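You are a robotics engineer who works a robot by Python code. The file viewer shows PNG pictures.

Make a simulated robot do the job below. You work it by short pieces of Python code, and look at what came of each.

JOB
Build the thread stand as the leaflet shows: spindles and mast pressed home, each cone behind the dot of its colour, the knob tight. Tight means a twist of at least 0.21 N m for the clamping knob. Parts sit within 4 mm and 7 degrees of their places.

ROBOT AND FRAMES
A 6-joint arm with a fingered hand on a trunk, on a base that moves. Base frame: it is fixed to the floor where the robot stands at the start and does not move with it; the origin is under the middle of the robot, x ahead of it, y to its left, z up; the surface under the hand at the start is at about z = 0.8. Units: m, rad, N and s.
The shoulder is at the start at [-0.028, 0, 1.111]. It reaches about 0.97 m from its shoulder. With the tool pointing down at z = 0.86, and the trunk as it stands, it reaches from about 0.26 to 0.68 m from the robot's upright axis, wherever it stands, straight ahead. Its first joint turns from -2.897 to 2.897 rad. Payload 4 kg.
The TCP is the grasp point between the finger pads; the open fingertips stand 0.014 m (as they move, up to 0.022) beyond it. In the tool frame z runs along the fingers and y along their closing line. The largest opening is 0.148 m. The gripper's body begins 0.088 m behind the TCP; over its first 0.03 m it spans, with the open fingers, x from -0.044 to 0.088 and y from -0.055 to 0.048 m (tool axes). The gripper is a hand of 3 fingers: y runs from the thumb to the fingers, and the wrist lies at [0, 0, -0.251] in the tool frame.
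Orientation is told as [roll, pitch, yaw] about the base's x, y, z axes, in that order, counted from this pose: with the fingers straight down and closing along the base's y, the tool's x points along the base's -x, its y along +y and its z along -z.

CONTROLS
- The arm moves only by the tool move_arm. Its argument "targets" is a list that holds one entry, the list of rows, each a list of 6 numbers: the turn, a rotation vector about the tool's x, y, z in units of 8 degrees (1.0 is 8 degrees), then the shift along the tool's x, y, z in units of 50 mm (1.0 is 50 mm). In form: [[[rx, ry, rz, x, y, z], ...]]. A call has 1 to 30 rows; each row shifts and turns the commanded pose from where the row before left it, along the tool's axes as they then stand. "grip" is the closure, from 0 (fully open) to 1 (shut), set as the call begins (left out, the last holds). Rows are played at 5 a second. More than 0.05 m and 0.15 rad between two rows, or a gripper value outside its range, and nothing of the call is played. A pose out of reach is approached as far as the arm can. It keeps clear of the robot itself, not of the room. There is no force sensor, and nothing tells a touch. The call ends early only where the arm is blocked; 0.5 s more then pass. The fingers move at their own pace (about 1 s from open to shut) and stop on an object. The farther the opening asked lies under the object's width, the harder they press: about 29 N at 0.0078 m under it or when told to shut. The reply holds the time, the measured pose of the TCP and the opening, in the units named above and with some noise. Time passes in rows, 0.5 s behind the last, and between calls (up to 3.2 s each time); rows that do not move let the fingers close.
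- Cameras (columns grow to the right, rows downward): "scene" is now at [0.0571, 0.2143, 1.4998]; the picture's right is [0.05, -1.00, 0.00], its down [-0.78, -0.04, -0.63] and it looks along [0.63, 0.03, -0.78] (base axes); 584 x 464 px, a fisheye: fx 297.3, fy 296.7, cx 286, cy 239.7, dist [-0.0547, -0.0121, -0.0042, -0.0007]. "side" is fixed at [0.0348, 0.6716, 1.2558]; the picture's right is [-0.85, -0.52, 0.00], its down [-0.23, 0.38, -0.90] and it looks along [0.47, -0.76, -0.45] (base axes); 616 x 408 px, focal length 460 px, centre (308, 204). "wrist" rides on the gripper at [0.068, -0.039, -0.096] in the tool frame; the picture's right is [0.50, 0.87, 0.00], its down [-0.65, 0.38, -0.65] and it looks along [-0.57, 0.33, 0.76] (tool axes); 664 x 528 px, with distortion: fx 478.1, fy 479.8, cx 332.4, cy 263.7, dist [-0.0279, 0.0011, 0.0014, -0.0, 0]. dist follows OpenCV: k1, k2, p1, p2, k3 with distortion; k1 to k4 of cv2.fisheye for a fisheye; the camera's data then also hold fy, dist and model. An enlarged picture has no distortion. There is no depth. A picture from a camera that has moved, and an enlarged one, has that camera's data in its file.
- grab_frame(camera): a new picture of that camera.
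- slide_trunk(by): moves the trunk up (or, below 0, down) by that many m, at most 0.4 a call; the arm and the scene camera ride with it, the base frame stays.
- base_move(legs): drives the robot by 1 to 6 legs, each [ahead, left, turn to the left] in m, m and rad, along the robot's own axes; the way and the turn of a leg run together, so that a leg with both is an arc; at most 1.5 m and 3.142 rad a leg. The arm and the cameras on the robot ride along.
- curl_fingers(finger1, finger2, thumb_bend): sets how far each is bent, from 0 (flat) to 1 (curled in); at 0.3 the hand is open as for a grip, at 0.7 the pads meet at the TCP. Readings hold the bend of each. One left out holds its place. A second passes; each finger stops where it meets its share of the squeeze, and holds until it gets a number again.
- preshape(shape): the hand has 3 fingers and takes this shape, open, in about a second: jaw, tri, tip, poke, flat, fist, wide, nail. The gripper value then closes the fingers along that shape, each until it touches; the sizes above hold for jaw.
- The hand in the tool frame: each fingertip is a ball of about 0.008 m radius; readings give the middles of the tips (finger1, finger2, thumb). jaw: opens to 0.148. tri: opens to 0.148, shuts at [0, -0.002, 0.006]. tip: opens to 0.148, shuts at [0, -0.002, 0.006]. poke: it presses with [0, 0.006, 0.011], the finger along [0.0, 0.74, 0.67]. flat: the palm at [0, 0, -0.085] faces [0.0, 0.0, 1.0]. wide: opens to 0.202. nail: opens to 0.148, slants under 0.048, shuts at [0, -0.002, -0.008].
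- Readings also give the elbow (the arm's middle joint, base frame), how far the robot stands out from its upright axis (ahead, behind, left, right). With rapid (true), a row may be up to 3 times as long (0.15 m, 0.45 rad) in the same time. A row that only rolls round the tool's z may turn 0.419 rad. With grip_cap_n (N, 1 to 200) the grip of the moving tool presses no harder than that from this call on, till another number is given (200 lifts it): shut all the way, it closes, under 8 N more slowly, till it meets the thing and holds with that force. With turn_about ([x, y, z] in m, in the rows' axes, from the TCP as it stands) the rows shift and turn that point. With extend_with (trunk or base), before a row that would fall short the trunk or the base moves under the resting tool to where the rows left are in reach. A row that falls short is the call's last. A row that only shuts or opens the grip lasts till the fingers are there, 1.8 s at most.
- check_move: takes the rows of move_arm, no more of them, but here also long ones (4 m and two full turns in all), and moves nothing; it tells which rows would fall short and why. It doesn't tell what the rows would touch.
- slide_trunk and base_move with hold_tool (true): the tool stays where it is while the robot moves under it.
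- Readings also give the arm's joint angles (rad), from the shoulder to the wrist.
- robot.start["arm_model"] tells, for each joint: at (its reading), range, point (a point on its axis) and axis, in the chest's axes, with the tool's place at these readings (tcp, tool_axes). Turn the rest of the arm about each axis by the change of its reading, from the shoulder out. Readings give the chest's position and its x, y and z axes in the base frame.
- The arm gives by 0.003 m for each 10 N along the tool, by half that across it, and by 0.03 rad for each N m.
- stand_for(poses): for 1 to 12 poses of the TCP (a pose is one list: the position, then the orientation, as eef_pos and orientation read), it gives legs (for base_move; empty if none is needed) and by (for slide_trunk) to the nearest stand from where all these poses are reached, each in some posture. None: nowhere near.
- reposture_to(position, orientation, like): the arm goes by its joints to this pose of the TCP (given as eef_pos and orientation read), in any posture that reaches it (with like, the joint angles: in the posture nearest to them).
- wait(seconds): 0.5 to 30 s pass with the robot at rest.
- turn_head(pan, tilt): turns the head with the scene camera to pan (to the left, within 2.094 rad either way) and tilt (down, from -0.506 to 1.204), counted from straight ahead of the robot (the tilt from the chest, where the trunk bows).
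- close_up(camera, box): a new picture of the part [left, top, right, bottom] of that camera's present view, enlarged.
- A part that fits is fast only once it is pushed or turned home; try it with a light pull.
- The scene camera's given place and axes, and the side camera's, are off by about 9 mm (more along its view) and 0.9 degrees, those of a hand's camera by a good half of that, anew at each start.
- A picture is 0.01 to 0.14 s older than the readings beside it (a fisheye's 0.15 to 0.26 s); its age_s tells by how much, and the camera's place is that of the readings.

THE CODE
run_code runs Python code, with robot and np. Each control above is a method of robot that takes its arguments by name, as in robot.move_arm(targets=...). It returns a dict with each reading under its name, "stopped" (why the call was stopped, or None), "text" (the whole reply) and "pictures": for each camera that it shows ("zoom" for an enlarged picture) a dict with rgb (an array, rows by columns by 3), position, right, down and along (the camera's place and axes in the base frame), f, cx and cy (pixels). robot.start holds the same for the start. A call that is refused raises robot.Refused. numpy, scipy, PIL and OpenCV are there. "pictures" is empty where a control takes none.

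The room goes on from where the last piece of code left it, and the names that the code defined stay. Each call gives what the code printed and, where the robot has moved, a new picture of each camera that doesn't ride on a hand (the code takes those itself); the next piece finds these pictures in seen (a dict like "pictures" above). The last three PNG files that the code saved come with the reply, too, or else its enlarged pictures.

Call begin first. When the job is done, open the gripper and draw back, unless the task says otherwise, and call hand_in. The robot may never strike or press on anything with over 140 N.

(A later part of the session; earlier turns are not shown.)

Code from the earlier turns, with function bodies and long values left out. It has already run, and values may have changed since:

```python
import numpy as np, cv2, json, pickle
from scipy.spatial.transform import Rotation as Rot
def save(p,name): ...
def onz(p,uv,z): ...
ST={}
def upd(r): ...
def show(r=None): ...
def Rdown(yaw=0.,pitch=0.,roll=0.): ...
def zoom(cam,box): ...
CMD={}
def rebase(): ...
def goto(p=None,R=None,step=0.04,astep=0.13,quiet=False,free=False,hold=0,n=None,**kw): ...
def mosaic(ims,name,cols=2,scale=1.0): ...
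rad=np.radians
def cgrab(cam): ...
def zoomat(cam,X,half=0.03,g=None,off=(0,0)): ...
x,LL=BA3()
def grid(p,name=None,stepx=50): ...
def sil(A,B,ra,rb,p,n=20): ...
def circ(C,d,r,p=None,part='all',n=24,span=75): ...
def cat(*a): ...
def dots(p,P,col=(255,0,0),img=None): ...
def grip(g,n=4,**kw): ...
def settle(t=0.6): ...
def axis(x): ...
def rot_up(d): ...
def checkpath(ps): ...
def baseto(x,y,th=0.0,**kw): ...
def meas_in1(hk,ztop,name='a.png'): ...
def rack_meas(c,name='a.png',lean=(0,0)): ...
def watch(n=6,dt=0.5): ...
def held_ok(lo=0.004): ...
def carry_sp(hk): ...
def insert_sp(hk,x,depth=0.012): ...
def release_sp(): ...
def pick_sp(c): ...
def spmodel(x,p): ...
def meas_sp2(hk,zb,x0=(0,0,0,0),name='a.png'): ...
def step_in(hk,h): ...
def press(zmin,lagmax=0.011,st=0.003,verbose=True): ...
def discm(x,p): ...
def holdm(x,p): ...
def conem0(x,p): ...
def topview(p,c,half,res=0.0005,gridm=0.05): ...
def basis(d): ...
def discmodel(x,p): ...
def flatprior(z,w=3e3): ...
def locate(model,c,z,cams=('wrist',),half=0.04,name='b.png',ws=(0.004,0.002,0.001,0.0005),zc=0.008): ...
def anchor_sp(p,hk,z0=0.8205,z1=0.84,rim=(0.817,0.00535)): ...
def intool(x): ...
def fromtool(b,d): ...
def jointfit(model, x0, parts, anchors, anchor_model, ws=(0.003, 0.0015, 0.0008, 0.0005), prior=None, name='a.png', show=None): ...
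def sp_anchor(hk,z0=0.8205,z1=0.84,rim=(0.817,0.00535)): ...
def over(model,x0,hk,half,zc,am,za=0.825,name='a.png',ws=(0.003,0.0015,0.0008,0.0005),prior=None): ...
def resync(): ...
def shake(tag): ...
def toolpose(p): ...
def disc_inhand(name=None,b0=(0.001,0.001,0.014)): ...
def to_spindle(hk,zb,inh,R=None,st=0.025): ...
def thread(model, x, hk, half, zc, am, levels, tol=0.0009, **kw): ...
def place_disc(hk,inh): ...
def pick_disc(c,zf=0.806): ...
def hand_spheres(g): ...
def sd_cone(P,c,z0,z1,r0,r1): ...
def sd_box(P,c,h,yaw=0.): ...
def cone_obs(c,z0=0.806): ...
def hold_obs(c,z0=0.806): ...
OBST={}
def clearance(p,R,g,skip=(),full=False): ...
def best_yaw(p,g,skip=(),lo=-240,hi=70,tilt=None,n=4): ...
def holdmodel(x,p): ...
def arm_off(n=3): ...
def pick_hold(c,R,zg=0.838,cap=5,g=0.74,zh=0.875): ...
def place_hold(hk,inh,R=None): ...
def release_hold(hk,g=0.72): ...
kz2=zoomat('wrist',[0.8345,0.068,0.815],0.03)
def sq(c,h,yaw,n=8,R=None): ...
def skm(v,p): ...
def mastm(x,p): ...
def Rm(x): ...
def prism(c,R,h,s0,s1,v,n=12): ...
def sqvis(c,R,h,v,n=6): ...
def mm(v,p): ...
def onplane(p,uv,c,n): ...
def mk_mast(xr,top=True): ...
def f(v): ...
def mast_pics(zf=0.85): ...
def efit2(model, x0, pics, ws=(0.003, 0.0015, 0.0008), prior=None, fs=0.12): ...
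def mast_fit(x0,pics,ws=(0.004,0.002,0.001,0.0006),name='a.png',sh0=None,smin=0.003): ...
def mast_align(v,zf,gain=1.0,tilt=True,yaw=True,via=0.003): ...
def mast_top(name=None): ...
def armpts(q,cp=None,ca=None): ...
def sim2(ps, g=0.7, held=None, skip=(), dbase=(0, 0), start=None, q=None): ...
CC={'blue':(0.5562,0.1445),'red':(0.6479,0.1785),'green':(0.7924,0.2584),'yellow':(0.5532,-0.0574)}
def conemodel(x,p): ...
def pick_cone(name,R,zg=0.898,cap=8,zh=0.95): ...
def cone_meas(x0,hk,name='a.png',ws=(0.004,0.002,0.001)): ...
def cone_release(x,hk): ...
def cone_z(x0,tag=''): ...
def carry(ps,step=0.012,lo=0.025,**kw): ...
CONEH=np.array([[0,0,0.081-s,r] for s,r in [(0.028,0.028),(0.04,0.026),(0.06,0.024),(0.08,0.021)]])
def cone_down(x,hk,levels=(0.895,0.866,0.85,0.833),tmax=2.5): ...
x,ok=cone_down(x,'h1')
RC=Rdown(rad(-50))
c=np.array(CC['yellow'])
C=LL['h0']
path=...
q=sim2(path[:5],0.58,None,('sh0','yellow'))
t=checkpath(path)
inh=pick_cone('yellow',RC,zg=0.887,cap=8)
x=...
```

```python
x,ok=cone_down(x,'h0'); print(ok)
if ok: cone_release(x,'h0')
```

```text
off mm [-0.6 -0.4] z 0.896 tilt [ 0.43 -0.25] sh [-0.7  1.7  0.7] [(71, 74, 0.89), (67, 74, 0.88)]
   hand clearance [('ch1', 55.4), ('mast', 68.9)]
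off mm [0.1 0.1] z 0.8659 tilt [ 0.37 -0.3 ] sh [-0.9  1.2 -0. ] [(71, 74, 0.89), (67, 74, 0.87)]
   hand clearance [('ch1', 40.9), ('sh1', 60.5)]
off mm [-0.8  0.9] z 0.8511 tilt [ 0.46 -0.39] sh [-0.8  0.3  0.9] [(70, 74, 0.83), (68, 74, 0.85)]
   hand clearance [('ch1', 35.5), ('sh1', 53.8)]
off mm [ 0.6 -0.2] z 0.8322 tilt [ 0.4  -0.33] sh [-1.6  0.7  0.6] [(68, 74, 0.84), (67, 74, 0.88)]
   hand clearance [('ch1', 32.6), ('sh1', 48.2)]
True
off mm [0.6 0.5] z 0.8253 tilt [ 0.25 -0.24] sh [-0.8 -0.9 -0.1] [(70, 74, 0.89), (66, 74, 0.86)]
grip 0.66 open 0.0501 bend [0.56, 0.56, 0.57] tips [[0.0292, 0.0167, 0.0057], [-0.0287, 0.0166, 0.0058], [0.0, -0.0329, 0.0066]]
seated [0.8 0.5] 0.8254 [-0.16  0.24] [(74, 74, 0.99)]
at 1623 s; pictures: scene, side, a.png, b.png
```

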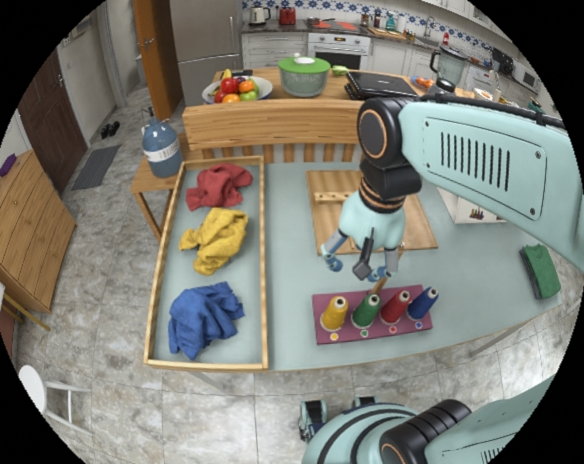

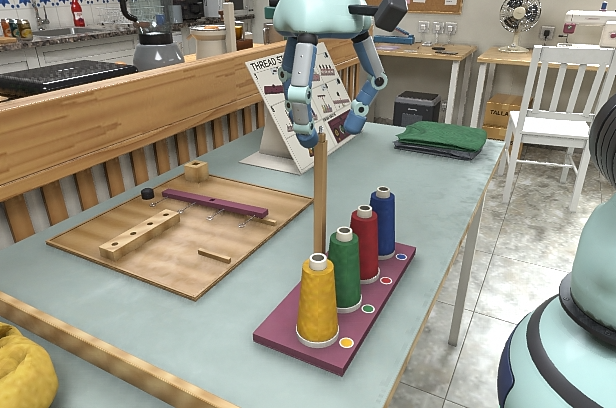

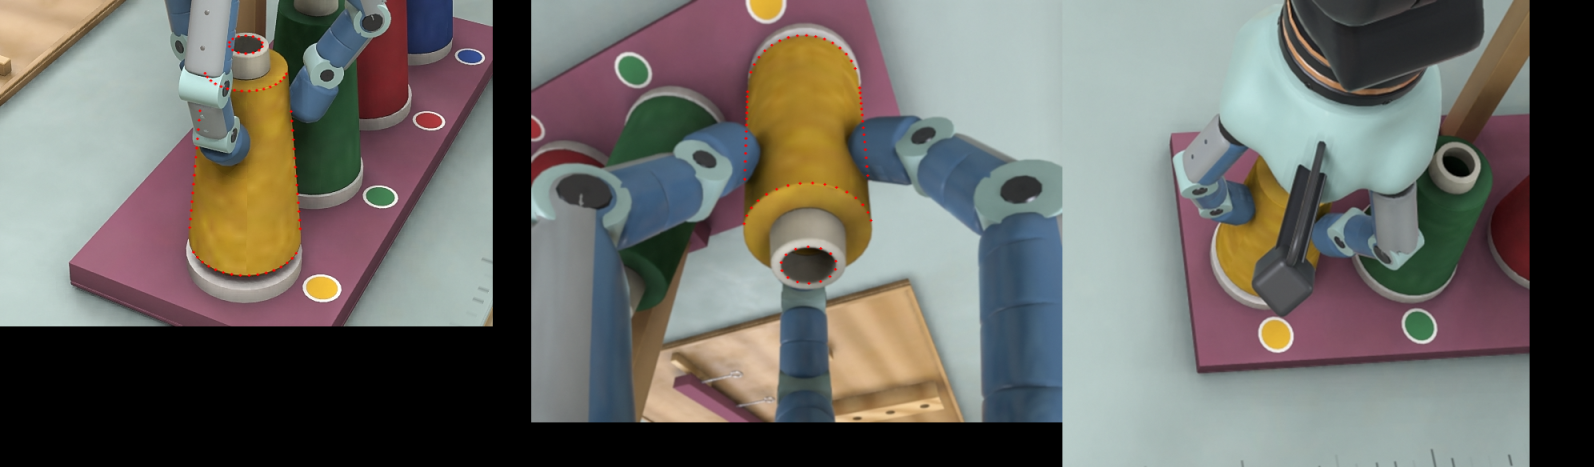

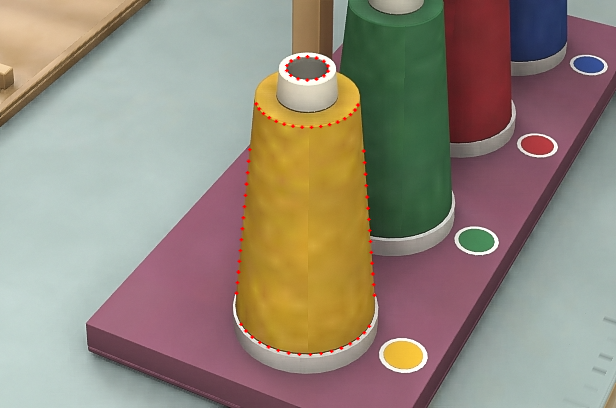

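```python
goto([0.30,0.27,1.13],quiet=True); goto([0.48,0.22,1.12],quiet=True); goto([0.50,0.17,1.12],Rdown(rad(-30)),quiet=True)
baseto(0.04,-0.02)
gs=cgrab('side'); gc=cgrab('scene')
ks=[zoomat('side',[0.8345,0.068,0.815],0.03,gs),zoomat('scene',[0.8345,0.068,0.815],0.03,gc),kz2]
def knobm0(v,p):
    B=np.array([v[0],v[1],0.806]); T=np.array([v[0],v[1],v[2]]); up=[0,0,1]
    P,T_=cat(sil(B+[0,0,0.001],T-[0,0,0.001],v[3],v[3],p,8),circ(B,up,v[3],p,'near',12,65),circ(T,up,v[3],p,'all',24))
    return P+v[4+3*p['i']:7+3*p['i']],T_
for i,p in enumerate(ks): p['i']=i
v,info=efit2(knobm0,np.r_[0.8345,0.068,0.823,0.0148,np.zeros(9)],ks,ws=(0.003,0.002,0.001),prior=lambda v:v[4:]/0.001*0.2,fs=0.25); print(v,info)
mosaic([dots(p,knobm0(v,p)[0]) for p in ks]+[zoomat('scene',[0.69,0.04,0.815],0.17,gc)],'a.png')
print(robot.stand_for(poses=[[0.8345,0.068,0.822,0,0,rad(-30)]])['text'])
```

```text
base [0.0397, -0.0169, 0.004] None tcp [ 0.5484 -0.0168  1.1204] [0.004, -0.003, -0.526] elbow [0.2073, -0.0173, 1.4335]
[ 0.8356  0.0674  0.8222  0.0135 -0.0004 -0.      0.      0.0004 -0.0001 -0.      0.      0.0001 -0.    ] [(52, 52, 0.85), (52, 52, 0.88), (38, 52, 0.71)]
legs: None
by: None
at 1629 s; pictures: scene, side, a.png
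```

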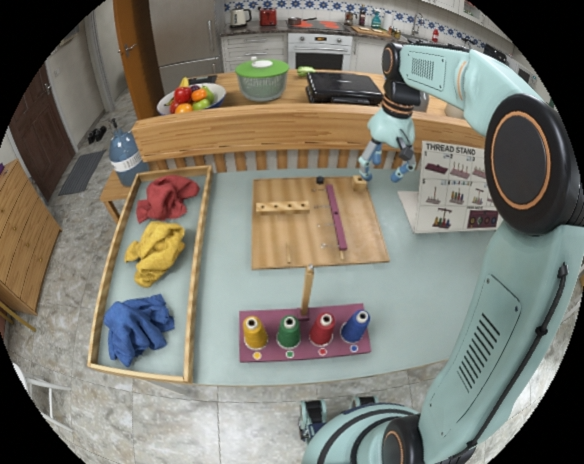

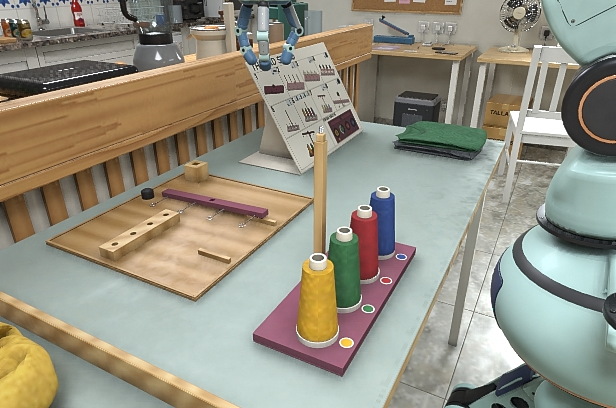

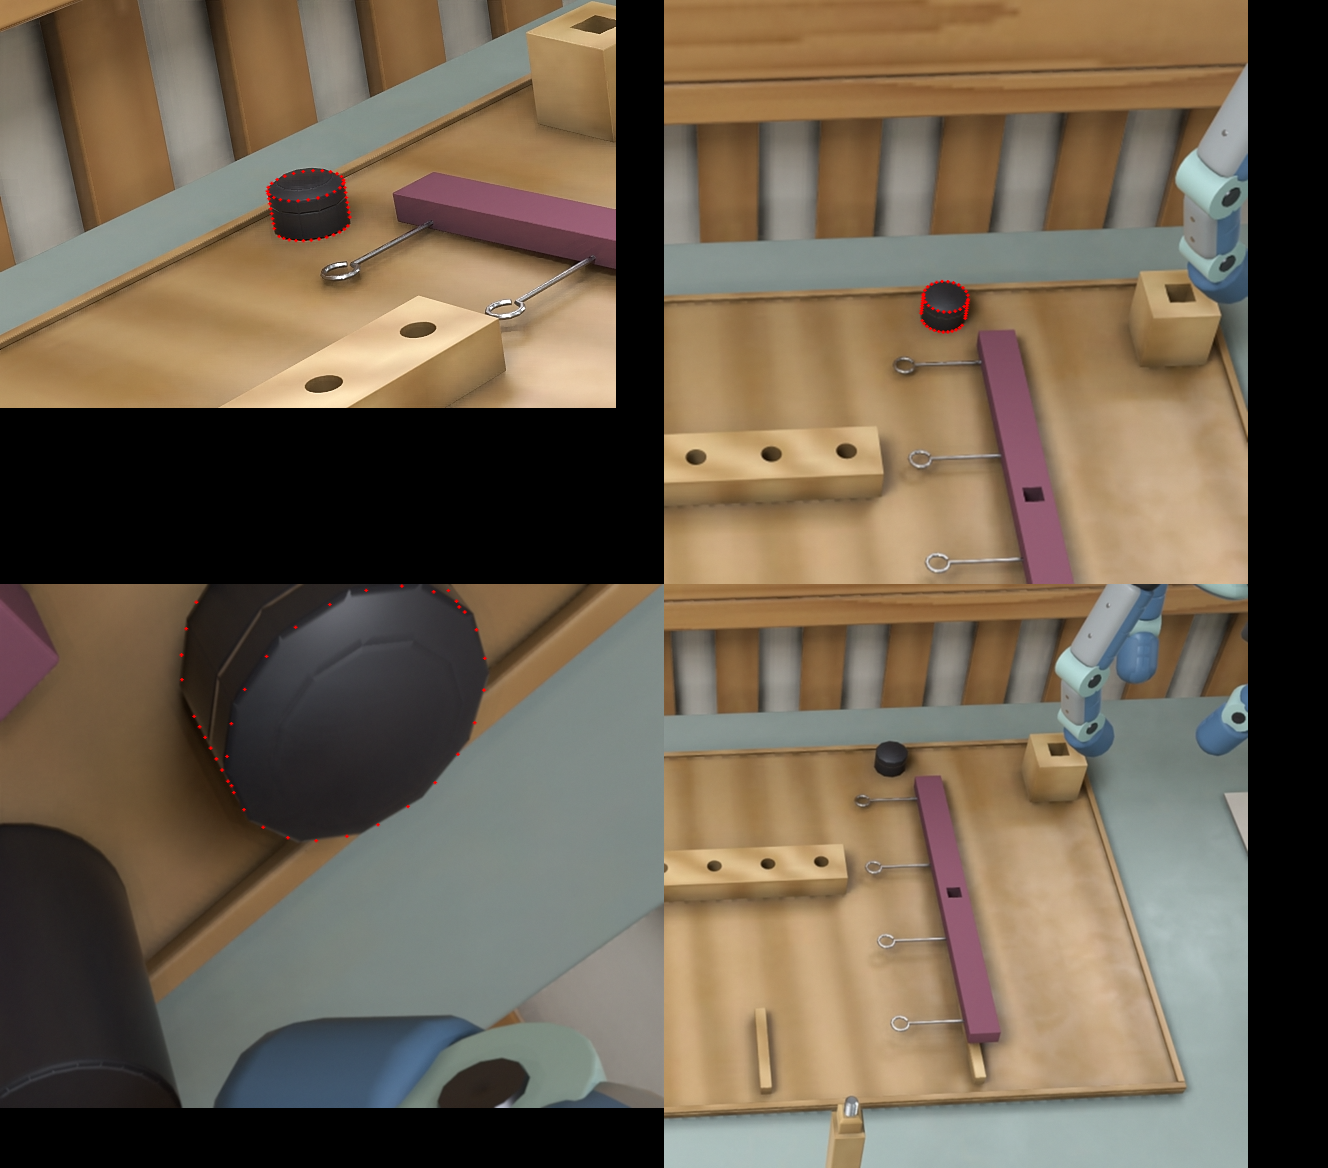

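```python
KN=v[:2].copy()
pS=zoomat('side',[0.68,0.04,0.815],0.15,gs); pC=zoomat('scene',[0.69,0.04,0.815],0.17,gc)
mosaic([grid(pS),grid(pC)],'a.png')
for u in [(317,331),(350,331),(239,366),(256,459)]: print(onz(ks[1],u,0.818 if u[1]==331 else 0.81))
for u in [(394,192),(433,173),(396,221),(340,271),(433,226)]: print(onz(ks[0],u,0.818 if u[1]<200 else 0.807))
for u in [(200,297),(400,290)]: print('rim',onz(ks[1],u,0.81))
```

```text
[0.8105 0.0472 0.818 ]
[0.8107 0.0275 0.818 ]
[0.7888 0.0943 0.81  ]
[0.7149 0.0885 0.81  ]
[0.8098 0.0483 0.818 ]
[0.8103 0.0286 0.818 ]
[0.8089 0.0502 0.807 ]
[0.794  0.0902 0.807 ]
[0.7938 0.0461 0.807 ]
rim [0.8481 0.1152 0.81  ]
rim [ 0.8556 -0.0086  0.81  ]
at 1629 s; pictures: a.png
```

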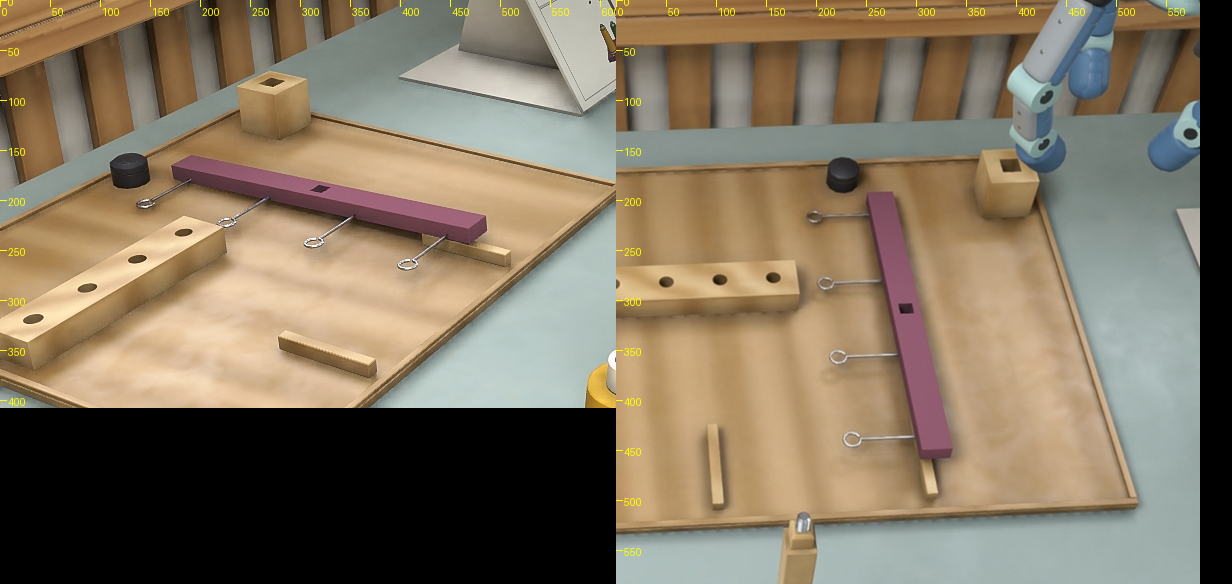

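```python
BY=rad(3.1); RB=Rot.from_euler('z',BY).as_matrix()@Rot.from_euler('y',rad(2.2)).as_matrix(); BC=np.array([0.6767,0.0306,0.8172])
def sd_obox(P,c,h,R):
    q=np.abs((P-np.array(c))@R)-np.array(h); return np.linalg.norm(np.maximum(q,0),axis=1)+np.minimum(q.max(1),0)
OBST['bar']=lambda P: sd_obox(P,BC,[0.134,0.01,0.006],RB)
OBST['wires']=lambda P: np.min([sd_obox(P,BC+RB@[s,0.037,-0.005],[0.006,0.028,0.002],RB) for s in (-0.1167,-0.0389,0.0389,0.1167)],0)
OBST['rimback']=lambda P: sd_box(P,[0.853,0.067,0.805],[0.0025,0.2,0.005],BY)
OBST['block']=lambda P: sd_box(P,[0.8145,-0.068,0.825],[0.02,0.02,0.02],BY)
OBST['knob']=lambda P: sd_cone(P,KN,0.806,0.824,0.0135,0.0135)
T_=Rot.from_euler('y',-rad(10)).as_matrix(); gK=0.76; rho=0.008+0.074*(1-gK)
for y in range(-90,31,10):
    R=T_@Rdown(rad(y)); tp=np.array([R@[rho*np.cos(rad(a)),rho*np.sin(rad(a)),0.006] for a in (30,150,270)]); z0=0.806+0.0093-tp[:,2].min()
    tc=np.array([R@[0.019*np.cos(rad(a)),0.019*np.sin(rad(a)),0.006] for a in (30,150,270)])
    print(y,'tcp z',round(z0,4),'closed tips z',np.round(z0+tc[:,2],4),clearance(np.r_[KN[0]-0.001,KN[1],z0],R,gK,('knob',)))
```

```text
-90 tcp z 0.8257 closed tips z [0.8214 0.8214 0.8165] [('wires', 3.1), ('rimback', 3.3)]
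-80 tcp z 0.8256 closed tips z [0.8208 0.8218 0.8165] [('wires', 3.2), ('rimback', 3.5)]
-70 tcp z 0.8254 closed tips z [0.8201 0.822  0.8164] [('bar', -0.6), ('wires', 3.9)]
-60 tcp z 0.8251 closed tips z [0.8192 0.822  0.8163] [('bar', -5.1), ('rimback', 4.3)]
-50 tcp z 0.8246 closed tips z [0.8182 0.8218 0.8162] [('bar', -7.0), ('rimback', 4.6)]
-40 tcp z 0.8241 closed tips z [0.817  0.8214 0.8161] [('bar', -4.0), ('rimback', 4.7)]
-30 tcp z 0.8234 closed tips z [0.8159 0.8208 0.8159] [('bar', -0.4), ('rimback', 4.4)]
-20 tcp z 0.8241 closed tips z [0.8161 0.8214 0.817 ] [('bar', 4.3), ('rimback', 4.9)]
-10 tcp z 0.8246 closed tips z [0.8162 0.8218 0.8182] [('rimback', 4.9), ('wires', 9.0)]
0 tcp z 0.8251 closed tips z [0.8163 0.822  0.8192] [('rimback', 4.5), ('wires', 6.5)]
10 tcp z 0.8254 closed tips z [0.8164 0.822  0.8201] [('rimback', 4.1), ('wires', 4.7)]
20 tcp z 0.8256 closed tips z [0.8165 0.8218 0.8208] [('wires', 3.5), ('rimback', 3.8)]
30 tcp z 0.8257 closed tips z [0.8165 0.8214 0.8214] [('wires', 3.1), ('rimback', 3.3)]
at 1629 s; pictures: none, as the robot has not moved
```

```python
upd(robot.slide_trunk(by=-0.12)); settle(); rebase(); show()
baseto(0.113,-0.025)
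for pit in (7,8,9,10,11):
    T_=Rot.from_euler('y',-rad(pit)).as_matrix(); RK=T_@Rdown(rad(-20)); P=np.r_[KN[0]-0.001,KN[1],0.8235]
    path=[([0.75,0.05,0.93],RK),(P-RK[:,2]*0.04,RK),(P,RK),(P+[-0.005,0,0.03],RK)]
    print(pit,checkpath(path)); 
sim2(path+[([0.64,0.2,0.86],RK)],gK,None,('knob',))
```

```text
t 1631.7 pos [0.5476, -0.0165, 1.0] rpy [0.002, -0.001, -0.525] open 0.0503 bend [0.56, 0.56, 0.57] stop None
base [0.1119, -0.0263, 0.007] None tcp [ 0.6203 -0.0226  1.0004] [0.004, -0.002, -0.523] elbow [0.2782, -0.0285, 1.3115]
7 ('would fall short: row 3, 4, 5 (row 3: the arm is stretched; short by 0.024 m and 0.0 rad; the last pose is in reach with the trunk moved by 0.15 m; with extend_with the robot looks for a place from which the rows are in reach)', 5)
8 ('would fall short: row 3, 4, 5 (row 3: the arm is stretched; short by 0.017 m and 0.0 rad; the last pose is in reach with the trunk moved by 0.1 m; with extend_with the robot looks for a place from which the rows are in reach)', 5)
9 ('would fall short: row 3, 4, 5 (row 3: the arm is stretched; short by 0.009 m and 0.0 rad; the last pose is in reach with the trunk moved by 0.1 m; with extend_with the robot looks for a place from which the rows are in reach)', 5)
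10 ('would fall short: row 4, 5 (row 4: the arm is stretched; short by 0.04 m and 0.0 rad; the last pose is in reach with the trunk moved by 0.05 m; with extend_with the robot looks for a place from which the rows are in reach)', 5)
11 ('every row is in reach', 5)
[0.75 0.05 0.93] q [-0.12  0.58  1.07 -0.05  1.1  -1.08] err 0.0 hand (92.9, 'bar') arm (106, 'mast') held 
[0.827 0.067 0.863] q [-0.13  1.01  0.42 -0.05  1.32 -1.08] err 0.0 hand (29.4, 'bar') arm (37, 'ch3') held 
[0.835 0.067 0.824] q [-0.13  1.1   0.35 -0.05  1.3  -1.08] err 0.0 hand (3.9, 'bar') arm (19, 'ch3') held 
[0.83  0.067 0.854] q [-0.13  1.04  0.39 -0.05  1.33 -1.08] err 0.0 hand (10.4, 'bar') arm (26, 'ch3') held 
[0.64 0.2  0.86] q [-0.43  0.47  1.51 -0.22  0.81 -0.66] err 0.0 hand (11.2, 'rack') arm (50, 'mast') held
at 1634 s; pictures: scene, side
```

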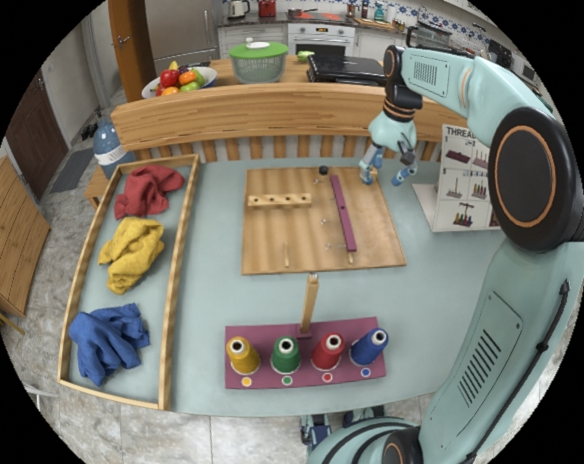

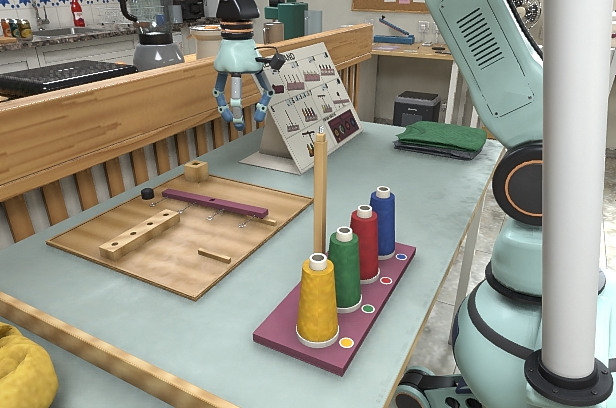

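```python
T_=Rot.from_euler('y',-rad(11.3)).as_matrix(); RK=T_@Rdown(rad(-23)); gK=0.77
grip(gK,4,grip_cap_n=10)
P=np.r_[KN[0]-0.0012,KN[1],0.8235]; zt=RK[:,2]
goto([0.75,0.05,0.93],RK,step=0.03); goto(P-zt*0.03,step=0.015); print(arm_off(6)); goto(P-zt*0.03,quiet=True); settle()
def knobm(x,p):
    B,d=axis(x); T=B+d*0.0162
    return cat(sil(B+d*0.001,T-d*0.001,0.0135,0.0135,p,8),circ(B,d,0.0135,p,'near',12,65),circ(T,d,0.0135,p,'all',24))
x=locate(knobm,KN,0.806,half=0.025,name='b.png',ws=(0.003,0.002,0.001))
mosaic([cgrab('wrist'),zoomat('side',P,0.06)],'a.png')
```

```text
grip 0.77 open 0.0335 bend [0.61, 0.61, 0.61] tips [[0.0217, 0.0122, 0.0056], [-0.0218, 0.0132, 0.0056], [-0.0004, -0.0249, 0.0062]]
goto [0.75 0.05 0.93] err mm [ 1.5 -1.3 -1.5] ang [-0.     0.002 -0.004] open 0.0335
goto [0.8285 0.0674 0.8529] err mm [-1.1 -1.2  1.4] ang [ 0.003  0.    -0.002] open 0.0335
[ 1.1 -0.9 -0.9]
located [0.8355 0.0679 0.806 ] [(52, 52, 0.73)] rel tcp mm [ 6. -0.]
at 1643 s; pictures: scene, side, b.png, a.png
```

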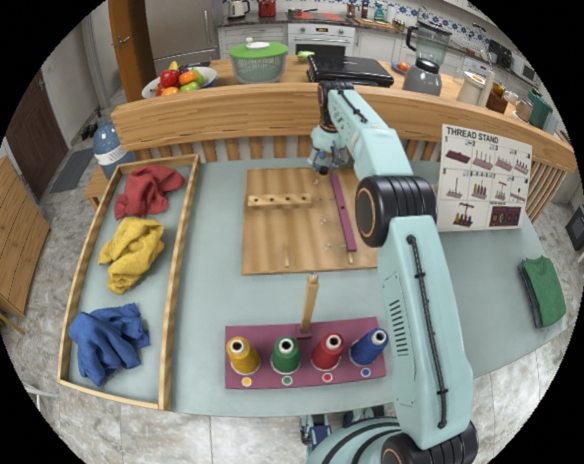

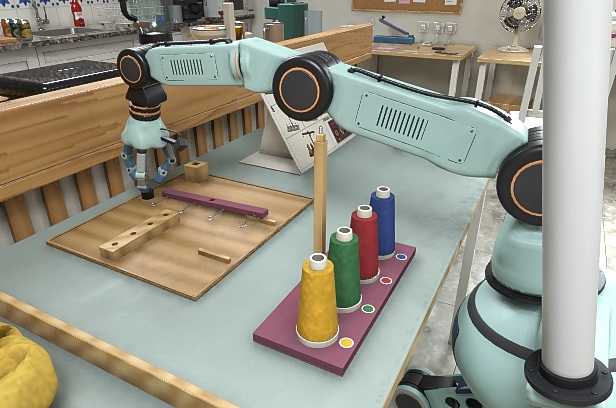

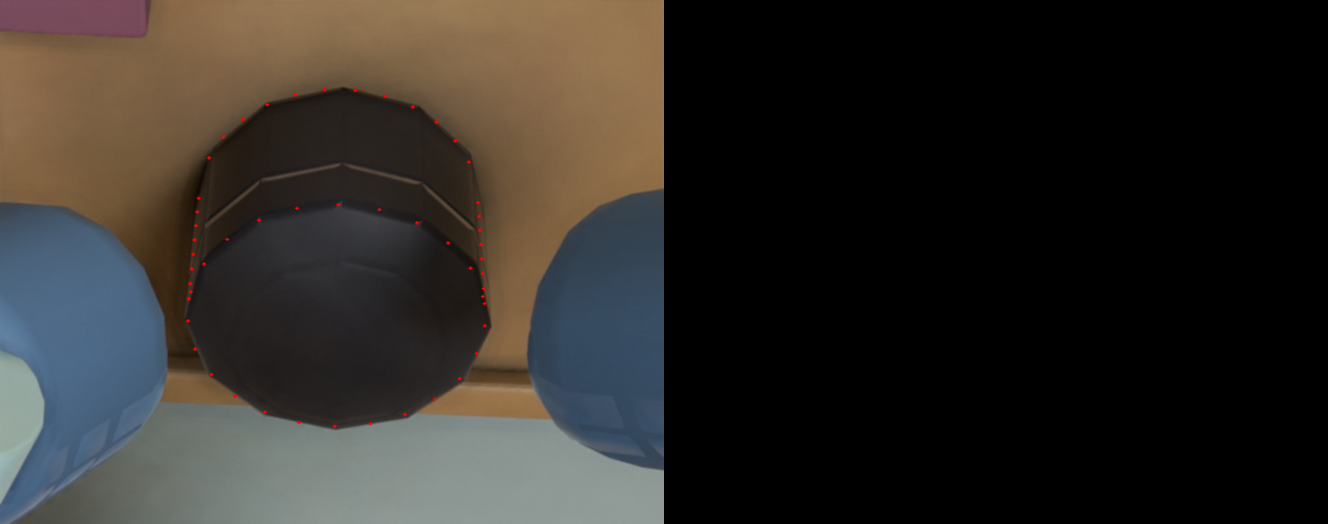

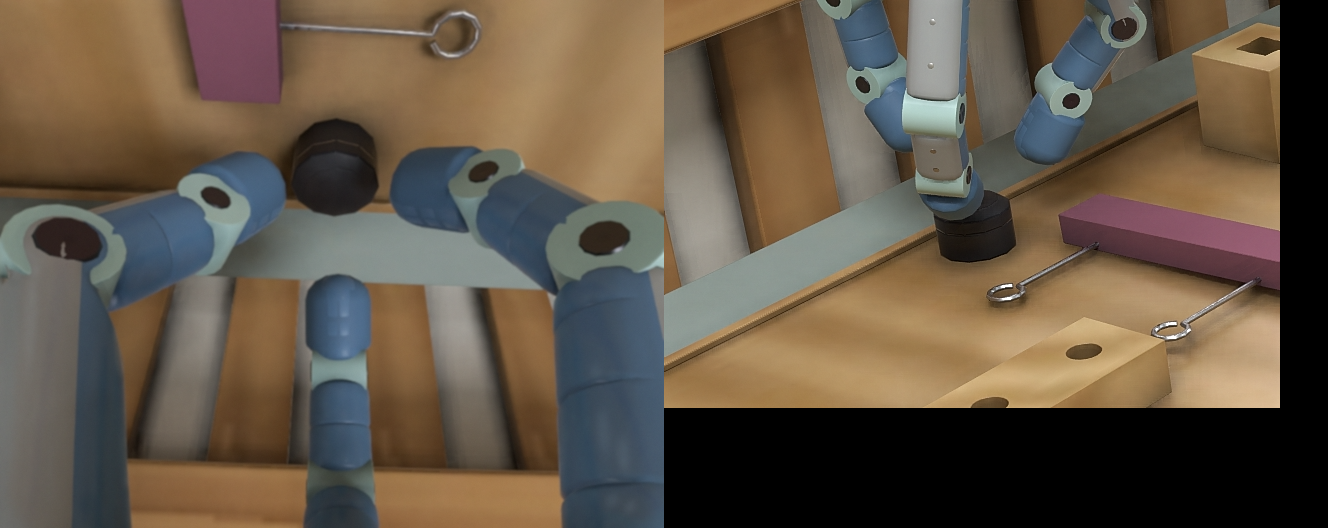

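```python
print(checkpath([(P+[-0.001,0,0.016],RK),(P,RK)]))
goto(P+[-0.001,0,0.016],step=0.006); goto(P+[0,0,-0.0003],step=0.004); settle(); show()
a=zoomat('side',P,0.035)
grip(1.0,12,grip_cap_n=3); settle()
b=zoomat('side',P,0.035); g=cgrab('wrist')
mosaic([a,b,g,zoomat('wrist',P,0.025,g)],'a.png')
```

```text
('every row is in reach', 2)
goto [0.8334 0.0674 0.8395] err mm [ 0.4 -0.1 -0.5] ang [ 0.003 -0.002 -0.002] open 0.0335
goto [0.8344 0.0674 0.8232] err mm [-0.2 -1.  -0.1] ang [ 0.003 -0.002 -0.002] open 0.0336
t 1646.2 pos [0.834, 0.0664, 0.823] rpy [0.082, -0.179, -0.413] open 0.0336 bend [0.61, 0.61, 0.61] stop None
grip 1.0 open 0.0252 bend [0.64, 0.63, 0.64] tips [[0.0178, 0.0094, 0.0061], [-0.0181, 0.0107, 0.0048], [0.0003, -0.0201, 0.0057]]
at 1650 s; pictures: scene, side, a.png
```

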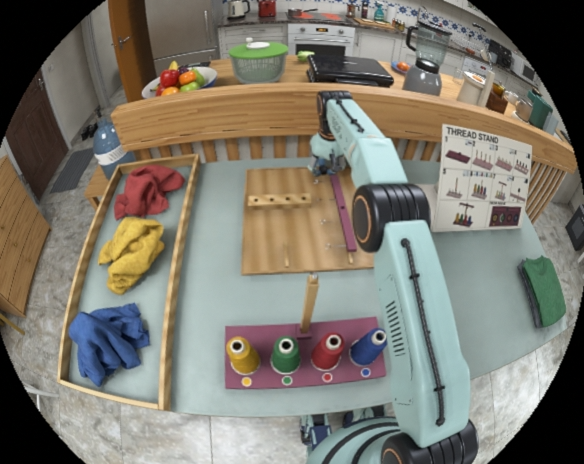

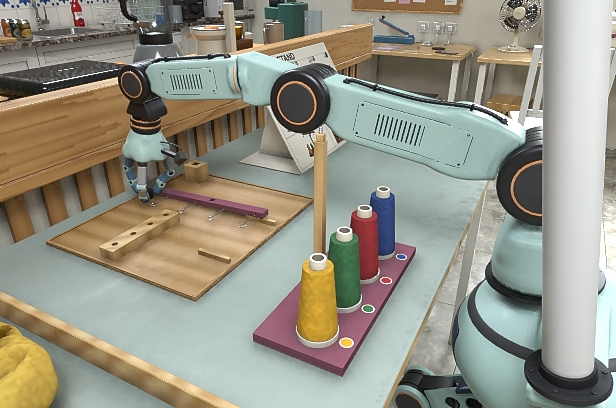

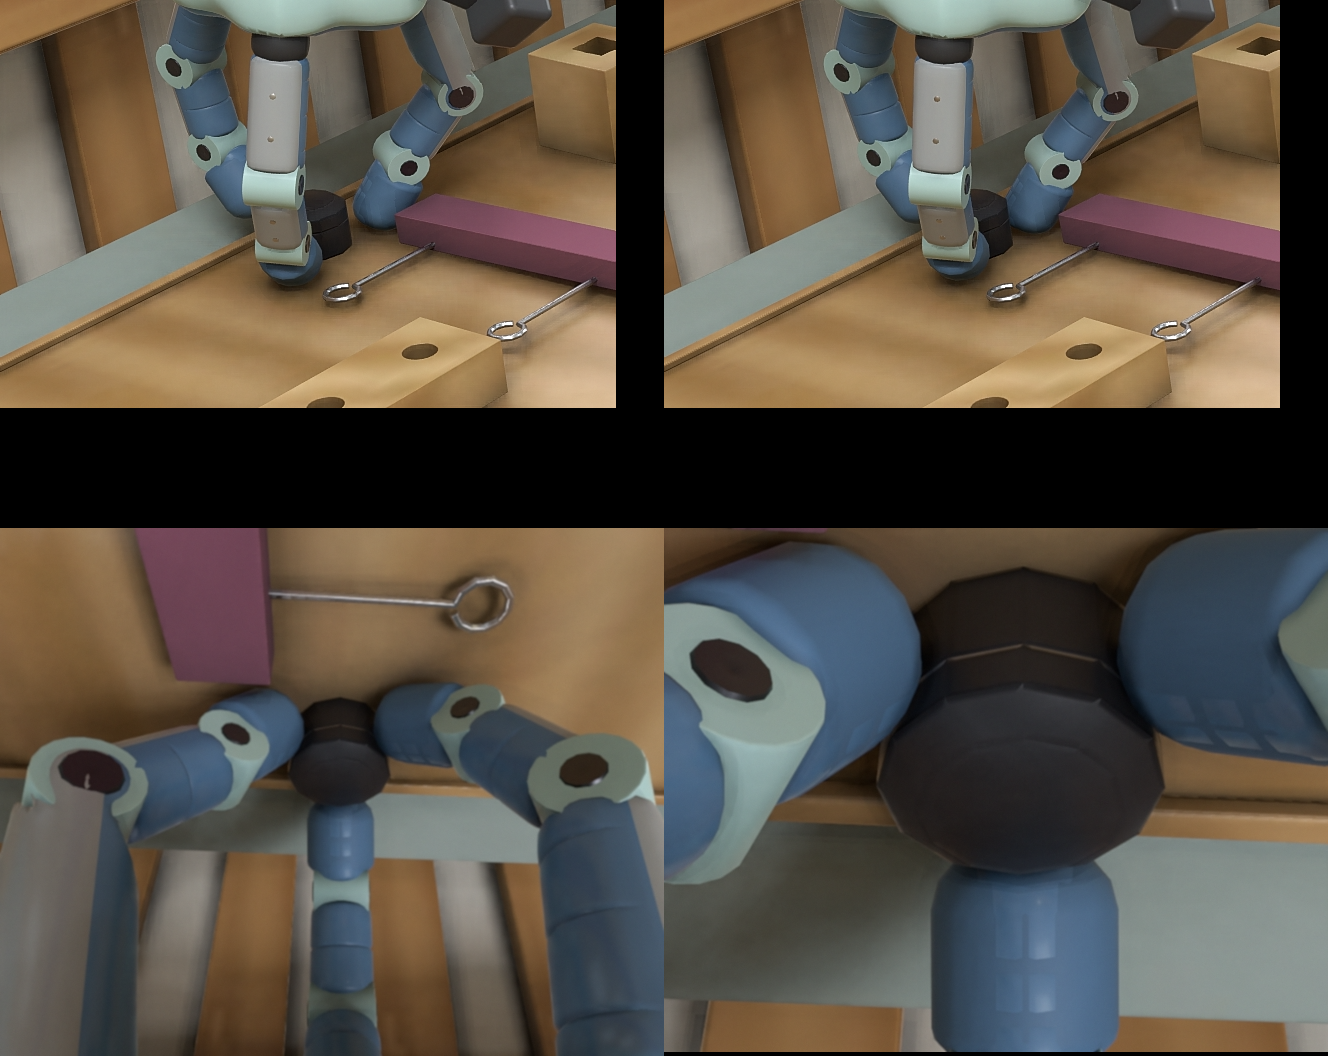

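```python
goto(P+[-0.001,0,0.007],step=0.003); settle(); held_ok(0.018); a=zoomat('wrist',CMD['p'],0.025)
ok=ST['r']['opening']>0.018 and carry([P+[-0.006,0,0.024],[0.775,0.0,0.8475],[0.72,-0.04,0.84],[0.58,-0.055,0.84]],step=0.008,lo=0.018)
settle(); g=cgrab('wrist'); b=zoomat('wrist',CMD['p'],0.025,g)
mosaic([a,b,g,zoomat('side',CMD['p'],0.04)],'a.png')
```

```text
goto [0.8334 0.0674 0.8305] err mm [-0.6 -0.2 -1. ] ang [ 0.001 -0.001 -0.002] open 0.0251
open 0.0251 [[0.0178, 0.0094, 0.0061], [-0.0181, 0.0107, 0.0048], [0.0003, -0.0201, 0.0057]]
[0.828 0.067 0.848] 0.0251 [[0.0172, 0.0098, 0.0047], [-0.018, 0.0113, 0.0067], [0.0003, -0.0201, 0.0057]]
[0.775 0.    0.848] 0.0251 [[0.0172, 0.0098, 0.0047], [-0.018, 0.0113, 0.0067], [0.0003, -0.0201, 0.0057]]
[ 0.72 -0.04  0.84] 0.025 [[0.0171, 0.01, 0.0058], [-0.018, 0.0113, 0.0067], [0.0003, -0.0201, 0.0057]]
[ 0.58  -0.055  0.84 ] 0.0256 [[0.0175, 0.0102, 0.0049], [-0.0181, 0.0108, 0.0056], [0.0003, -0.0201, 0.0057]]
at 1662 s; pictures: scene, side, a.png
```

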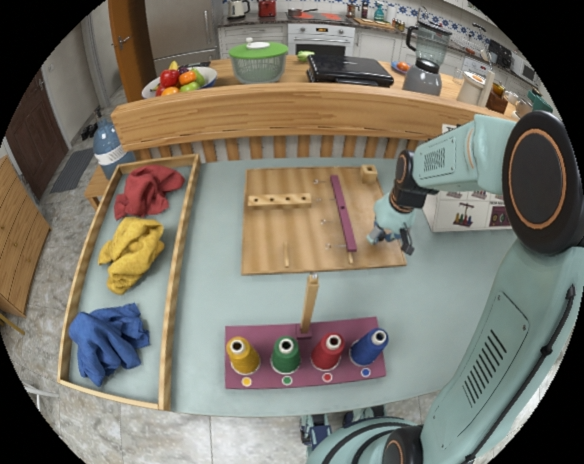

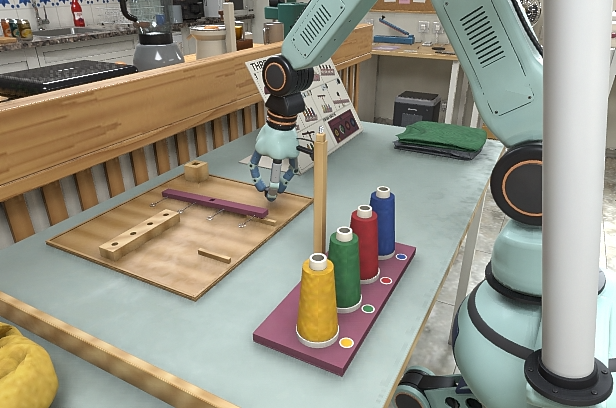

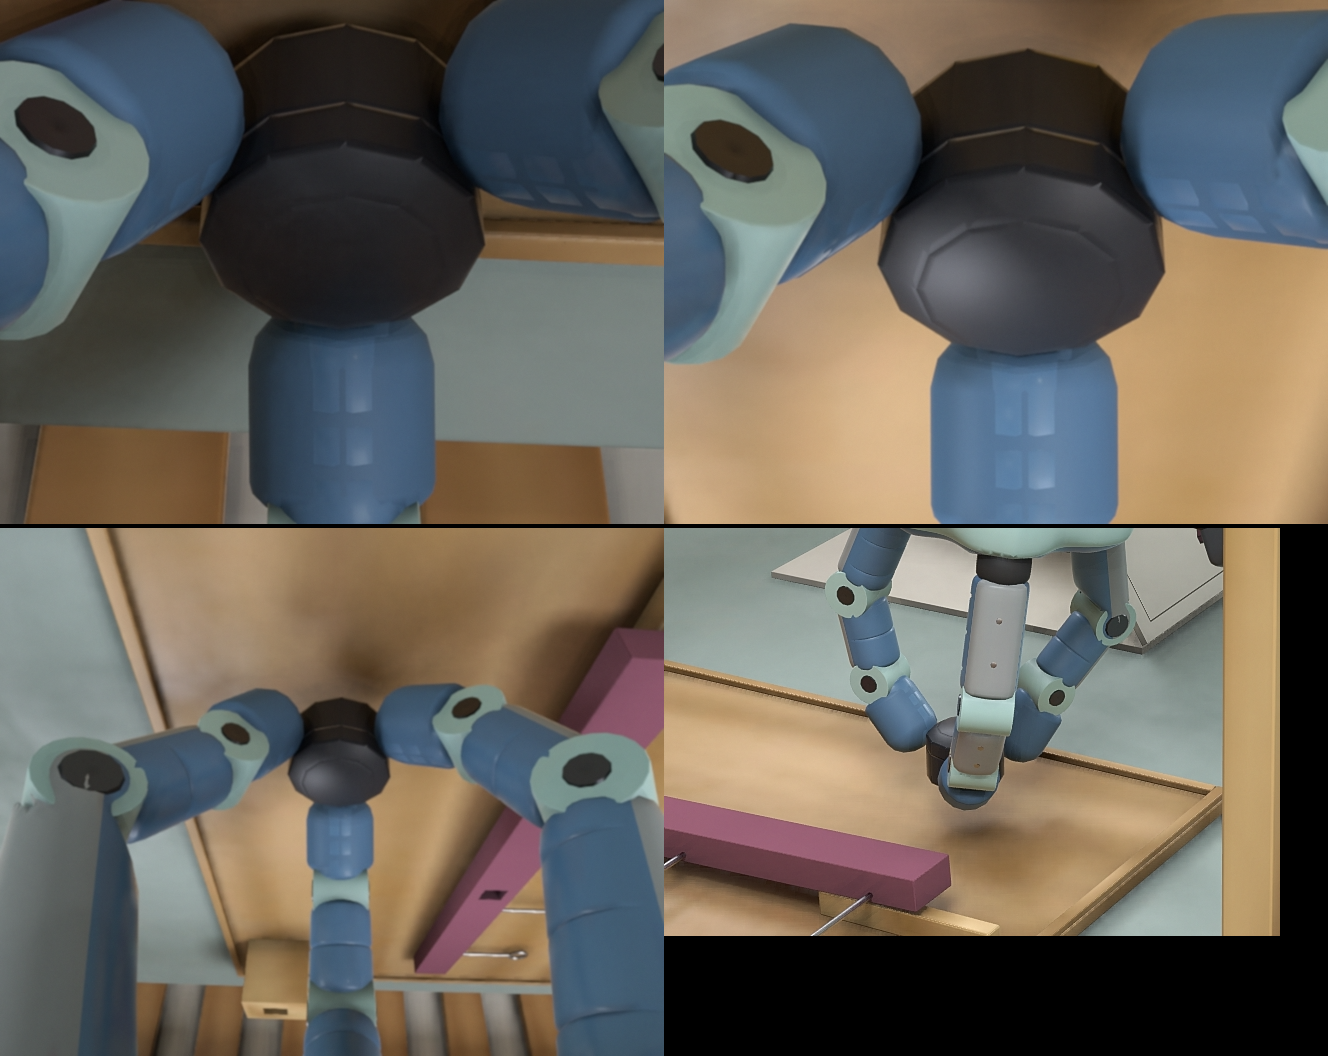

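```python
goto([0.57,-0.055,0.829],step=0.006,quiet=True); goto([0.57,-0.055,0.8238],step=0.003); settle()
grip(0.75,6); goto(CMD['p']+[-0.003,0,0.035],step=0.008,quiet=True); settle()
x=locate(knobm,[0.5712,-0.055],0.806,cams=('wrist','side'),half=0.025,name='b.png',ws=(0.003,0.002,0.001)); KN=x[:2].copy()
goto([0.58,-0.04,0.95],Rdown(rad(-20)),quiet=True)
baseto(0.04,0.0)
upd(robot.slide_trunk(by=0.12)); settle(); rebase(); show()
save(zoomat('scene',[0.66,-0.40,0.93],0.17),'a.png')
```

```text
goto [ 0.57   -0.055   0.8238] err mm [ 0.4 -0.6  2.1] ang [ 0.003 -0.002 -0.003] open 0.0258
grip 0.75 open 0.0368 bend [0.6, 0.6, 0.6] tips [[0.0229, 0.0131, 0.0062], [-0.0222, 0.014, 0.0066], [-0.0006, -0.0265, 0.0063]]
located [ 0.571  -0.0538  0.806 ] [(52, 52, 0.29), (52, 52, 0.48)] rel tcp mm [ 4.7 -1. ]
base [0.0405, 0.0031, 0.003] None tcp [ 0.5062 -0.0141  0.949 ] [-0.001, -0.002, -0.349] elbow [0.1785, -0.0026, 1.3246]
t 1673.8 pos [0.5066, -0.0142, 1.0685] rpy [0.0, -0.003, -0.352] open 0.0368 bend [0.6, 0.6, 0.6] stop None
at 1674 s; pictures: scene, side, b.png, a.png
```

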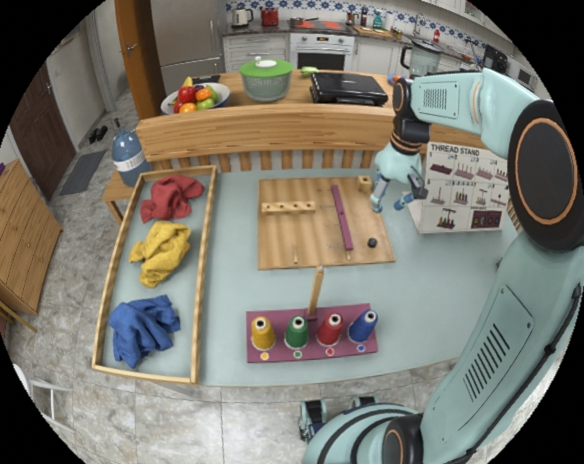

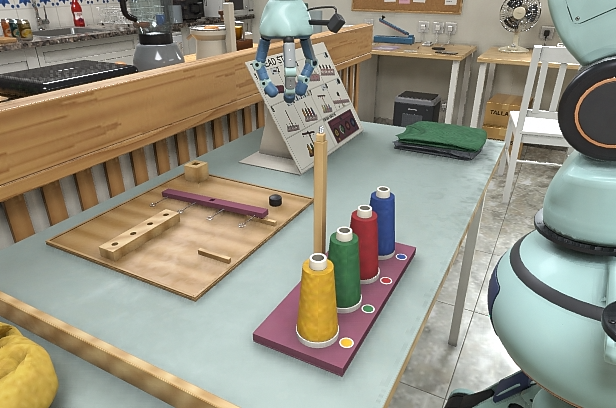

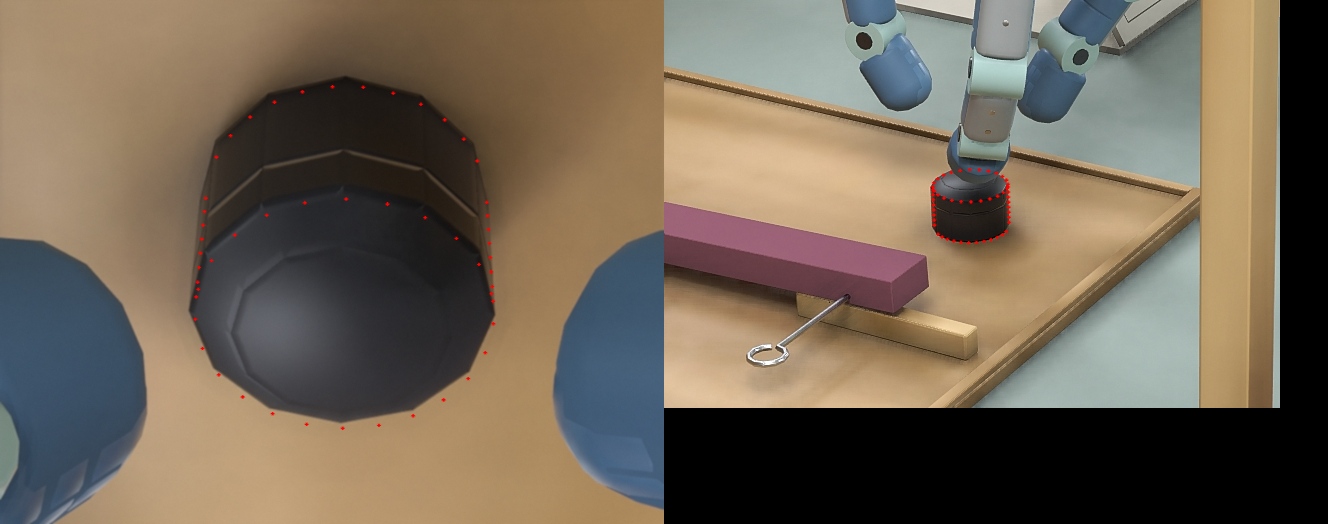

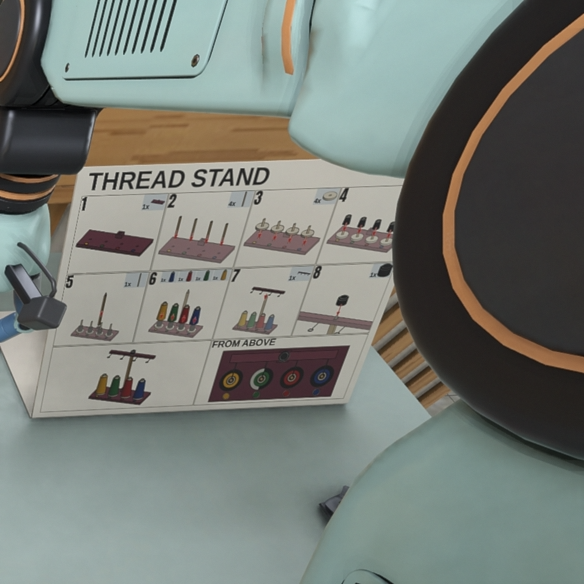

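```python
gs=cgrab('side'); gc=cgrab('scene')
a=zoom('side',[285,85,375,165])
# leaflet plane from two views
pl=zoomat('scene',[0.66,-0.40,0.93],0.17,gc)
mosaic([a,zoom('scene',[455,170,510,225]),zoomat('side',[0.6767,0.0306,0.82],0.03,gs),zoomat('side',[0.56,0.05,0.82],0.03,gs)],'a.png')
```

```text
at 1674 s; pictures: a.png
```

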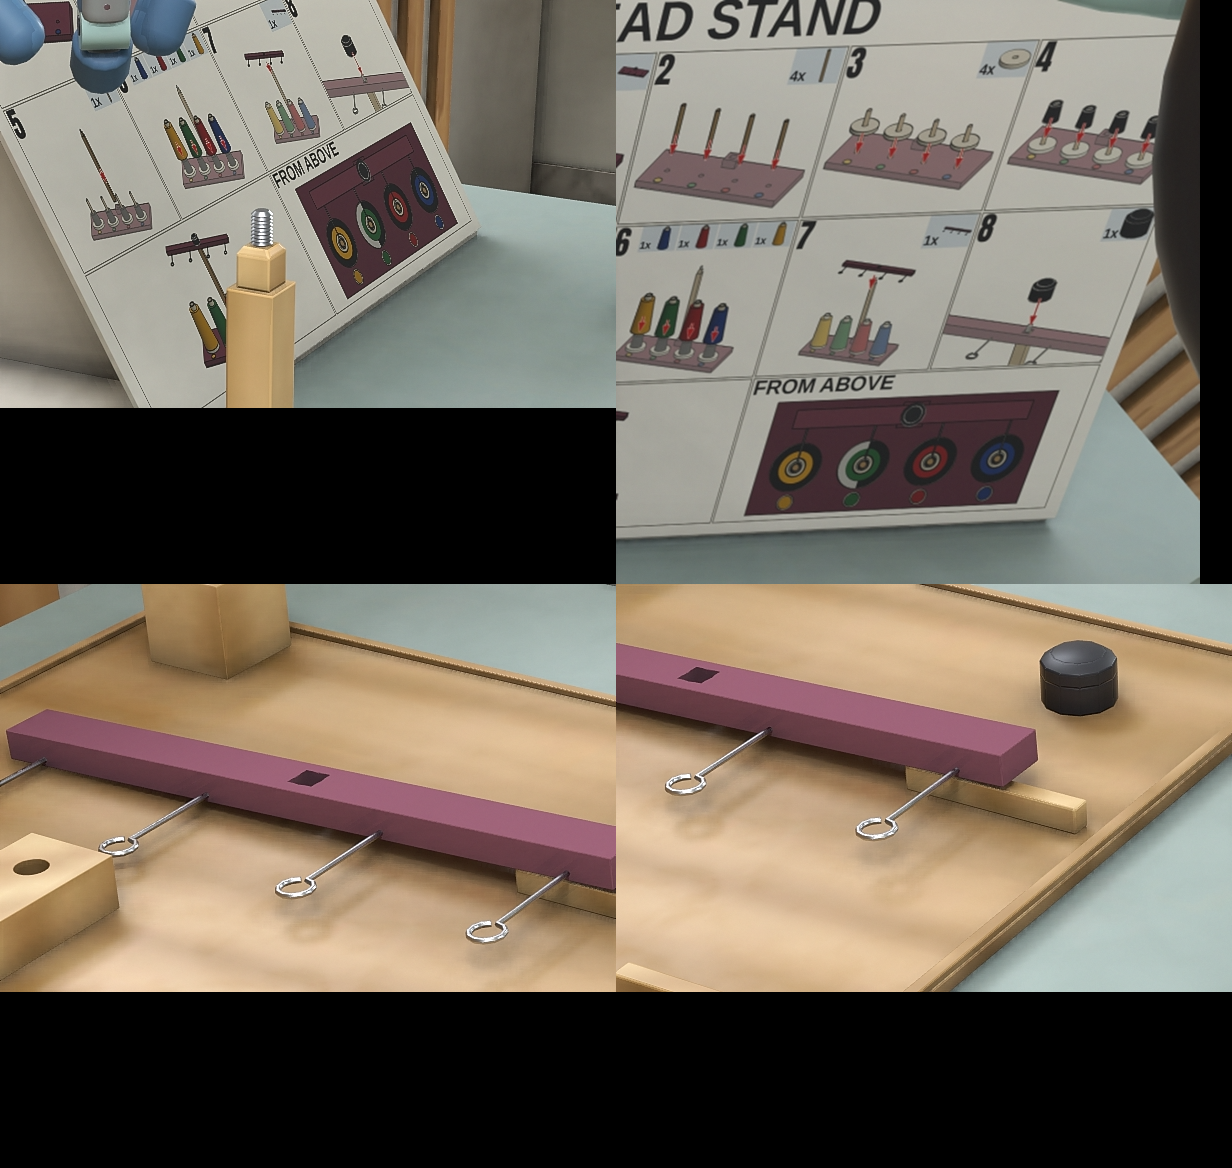

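```python
a=zoom('scene',[482,186,512,210]); b=zoom('side',[328,86,352,110])
goto([0.64,0.04,0.96],Rdown(BY),quiet=True); upd(robot.preshape(shape='jaw')); grip(0.5,4,grip_cap_n=10)
goto([0.6767,0.0306,0.885],Rdown(BY),quiet=True); print(arm_off(4)); settle()
g=cgrab('wrist'); bw=zoomat('wrist',[0.6767,0.0306,0.823],0.025,g)
mosaic([a,b,g,bw],'a.png')
```

```text
grip 0.5 open 0.0734 bend [0.5, 0.5, 0.5] tips [[0.0385, 0.0223, 0.0054], [-0.0391, 0.0213, 0.0061], [0.0002, -0.0448, 0.0057]]
[ 0.7  1.6 -0.4]
at 1683 s; pictures: scene, side, a.png
```

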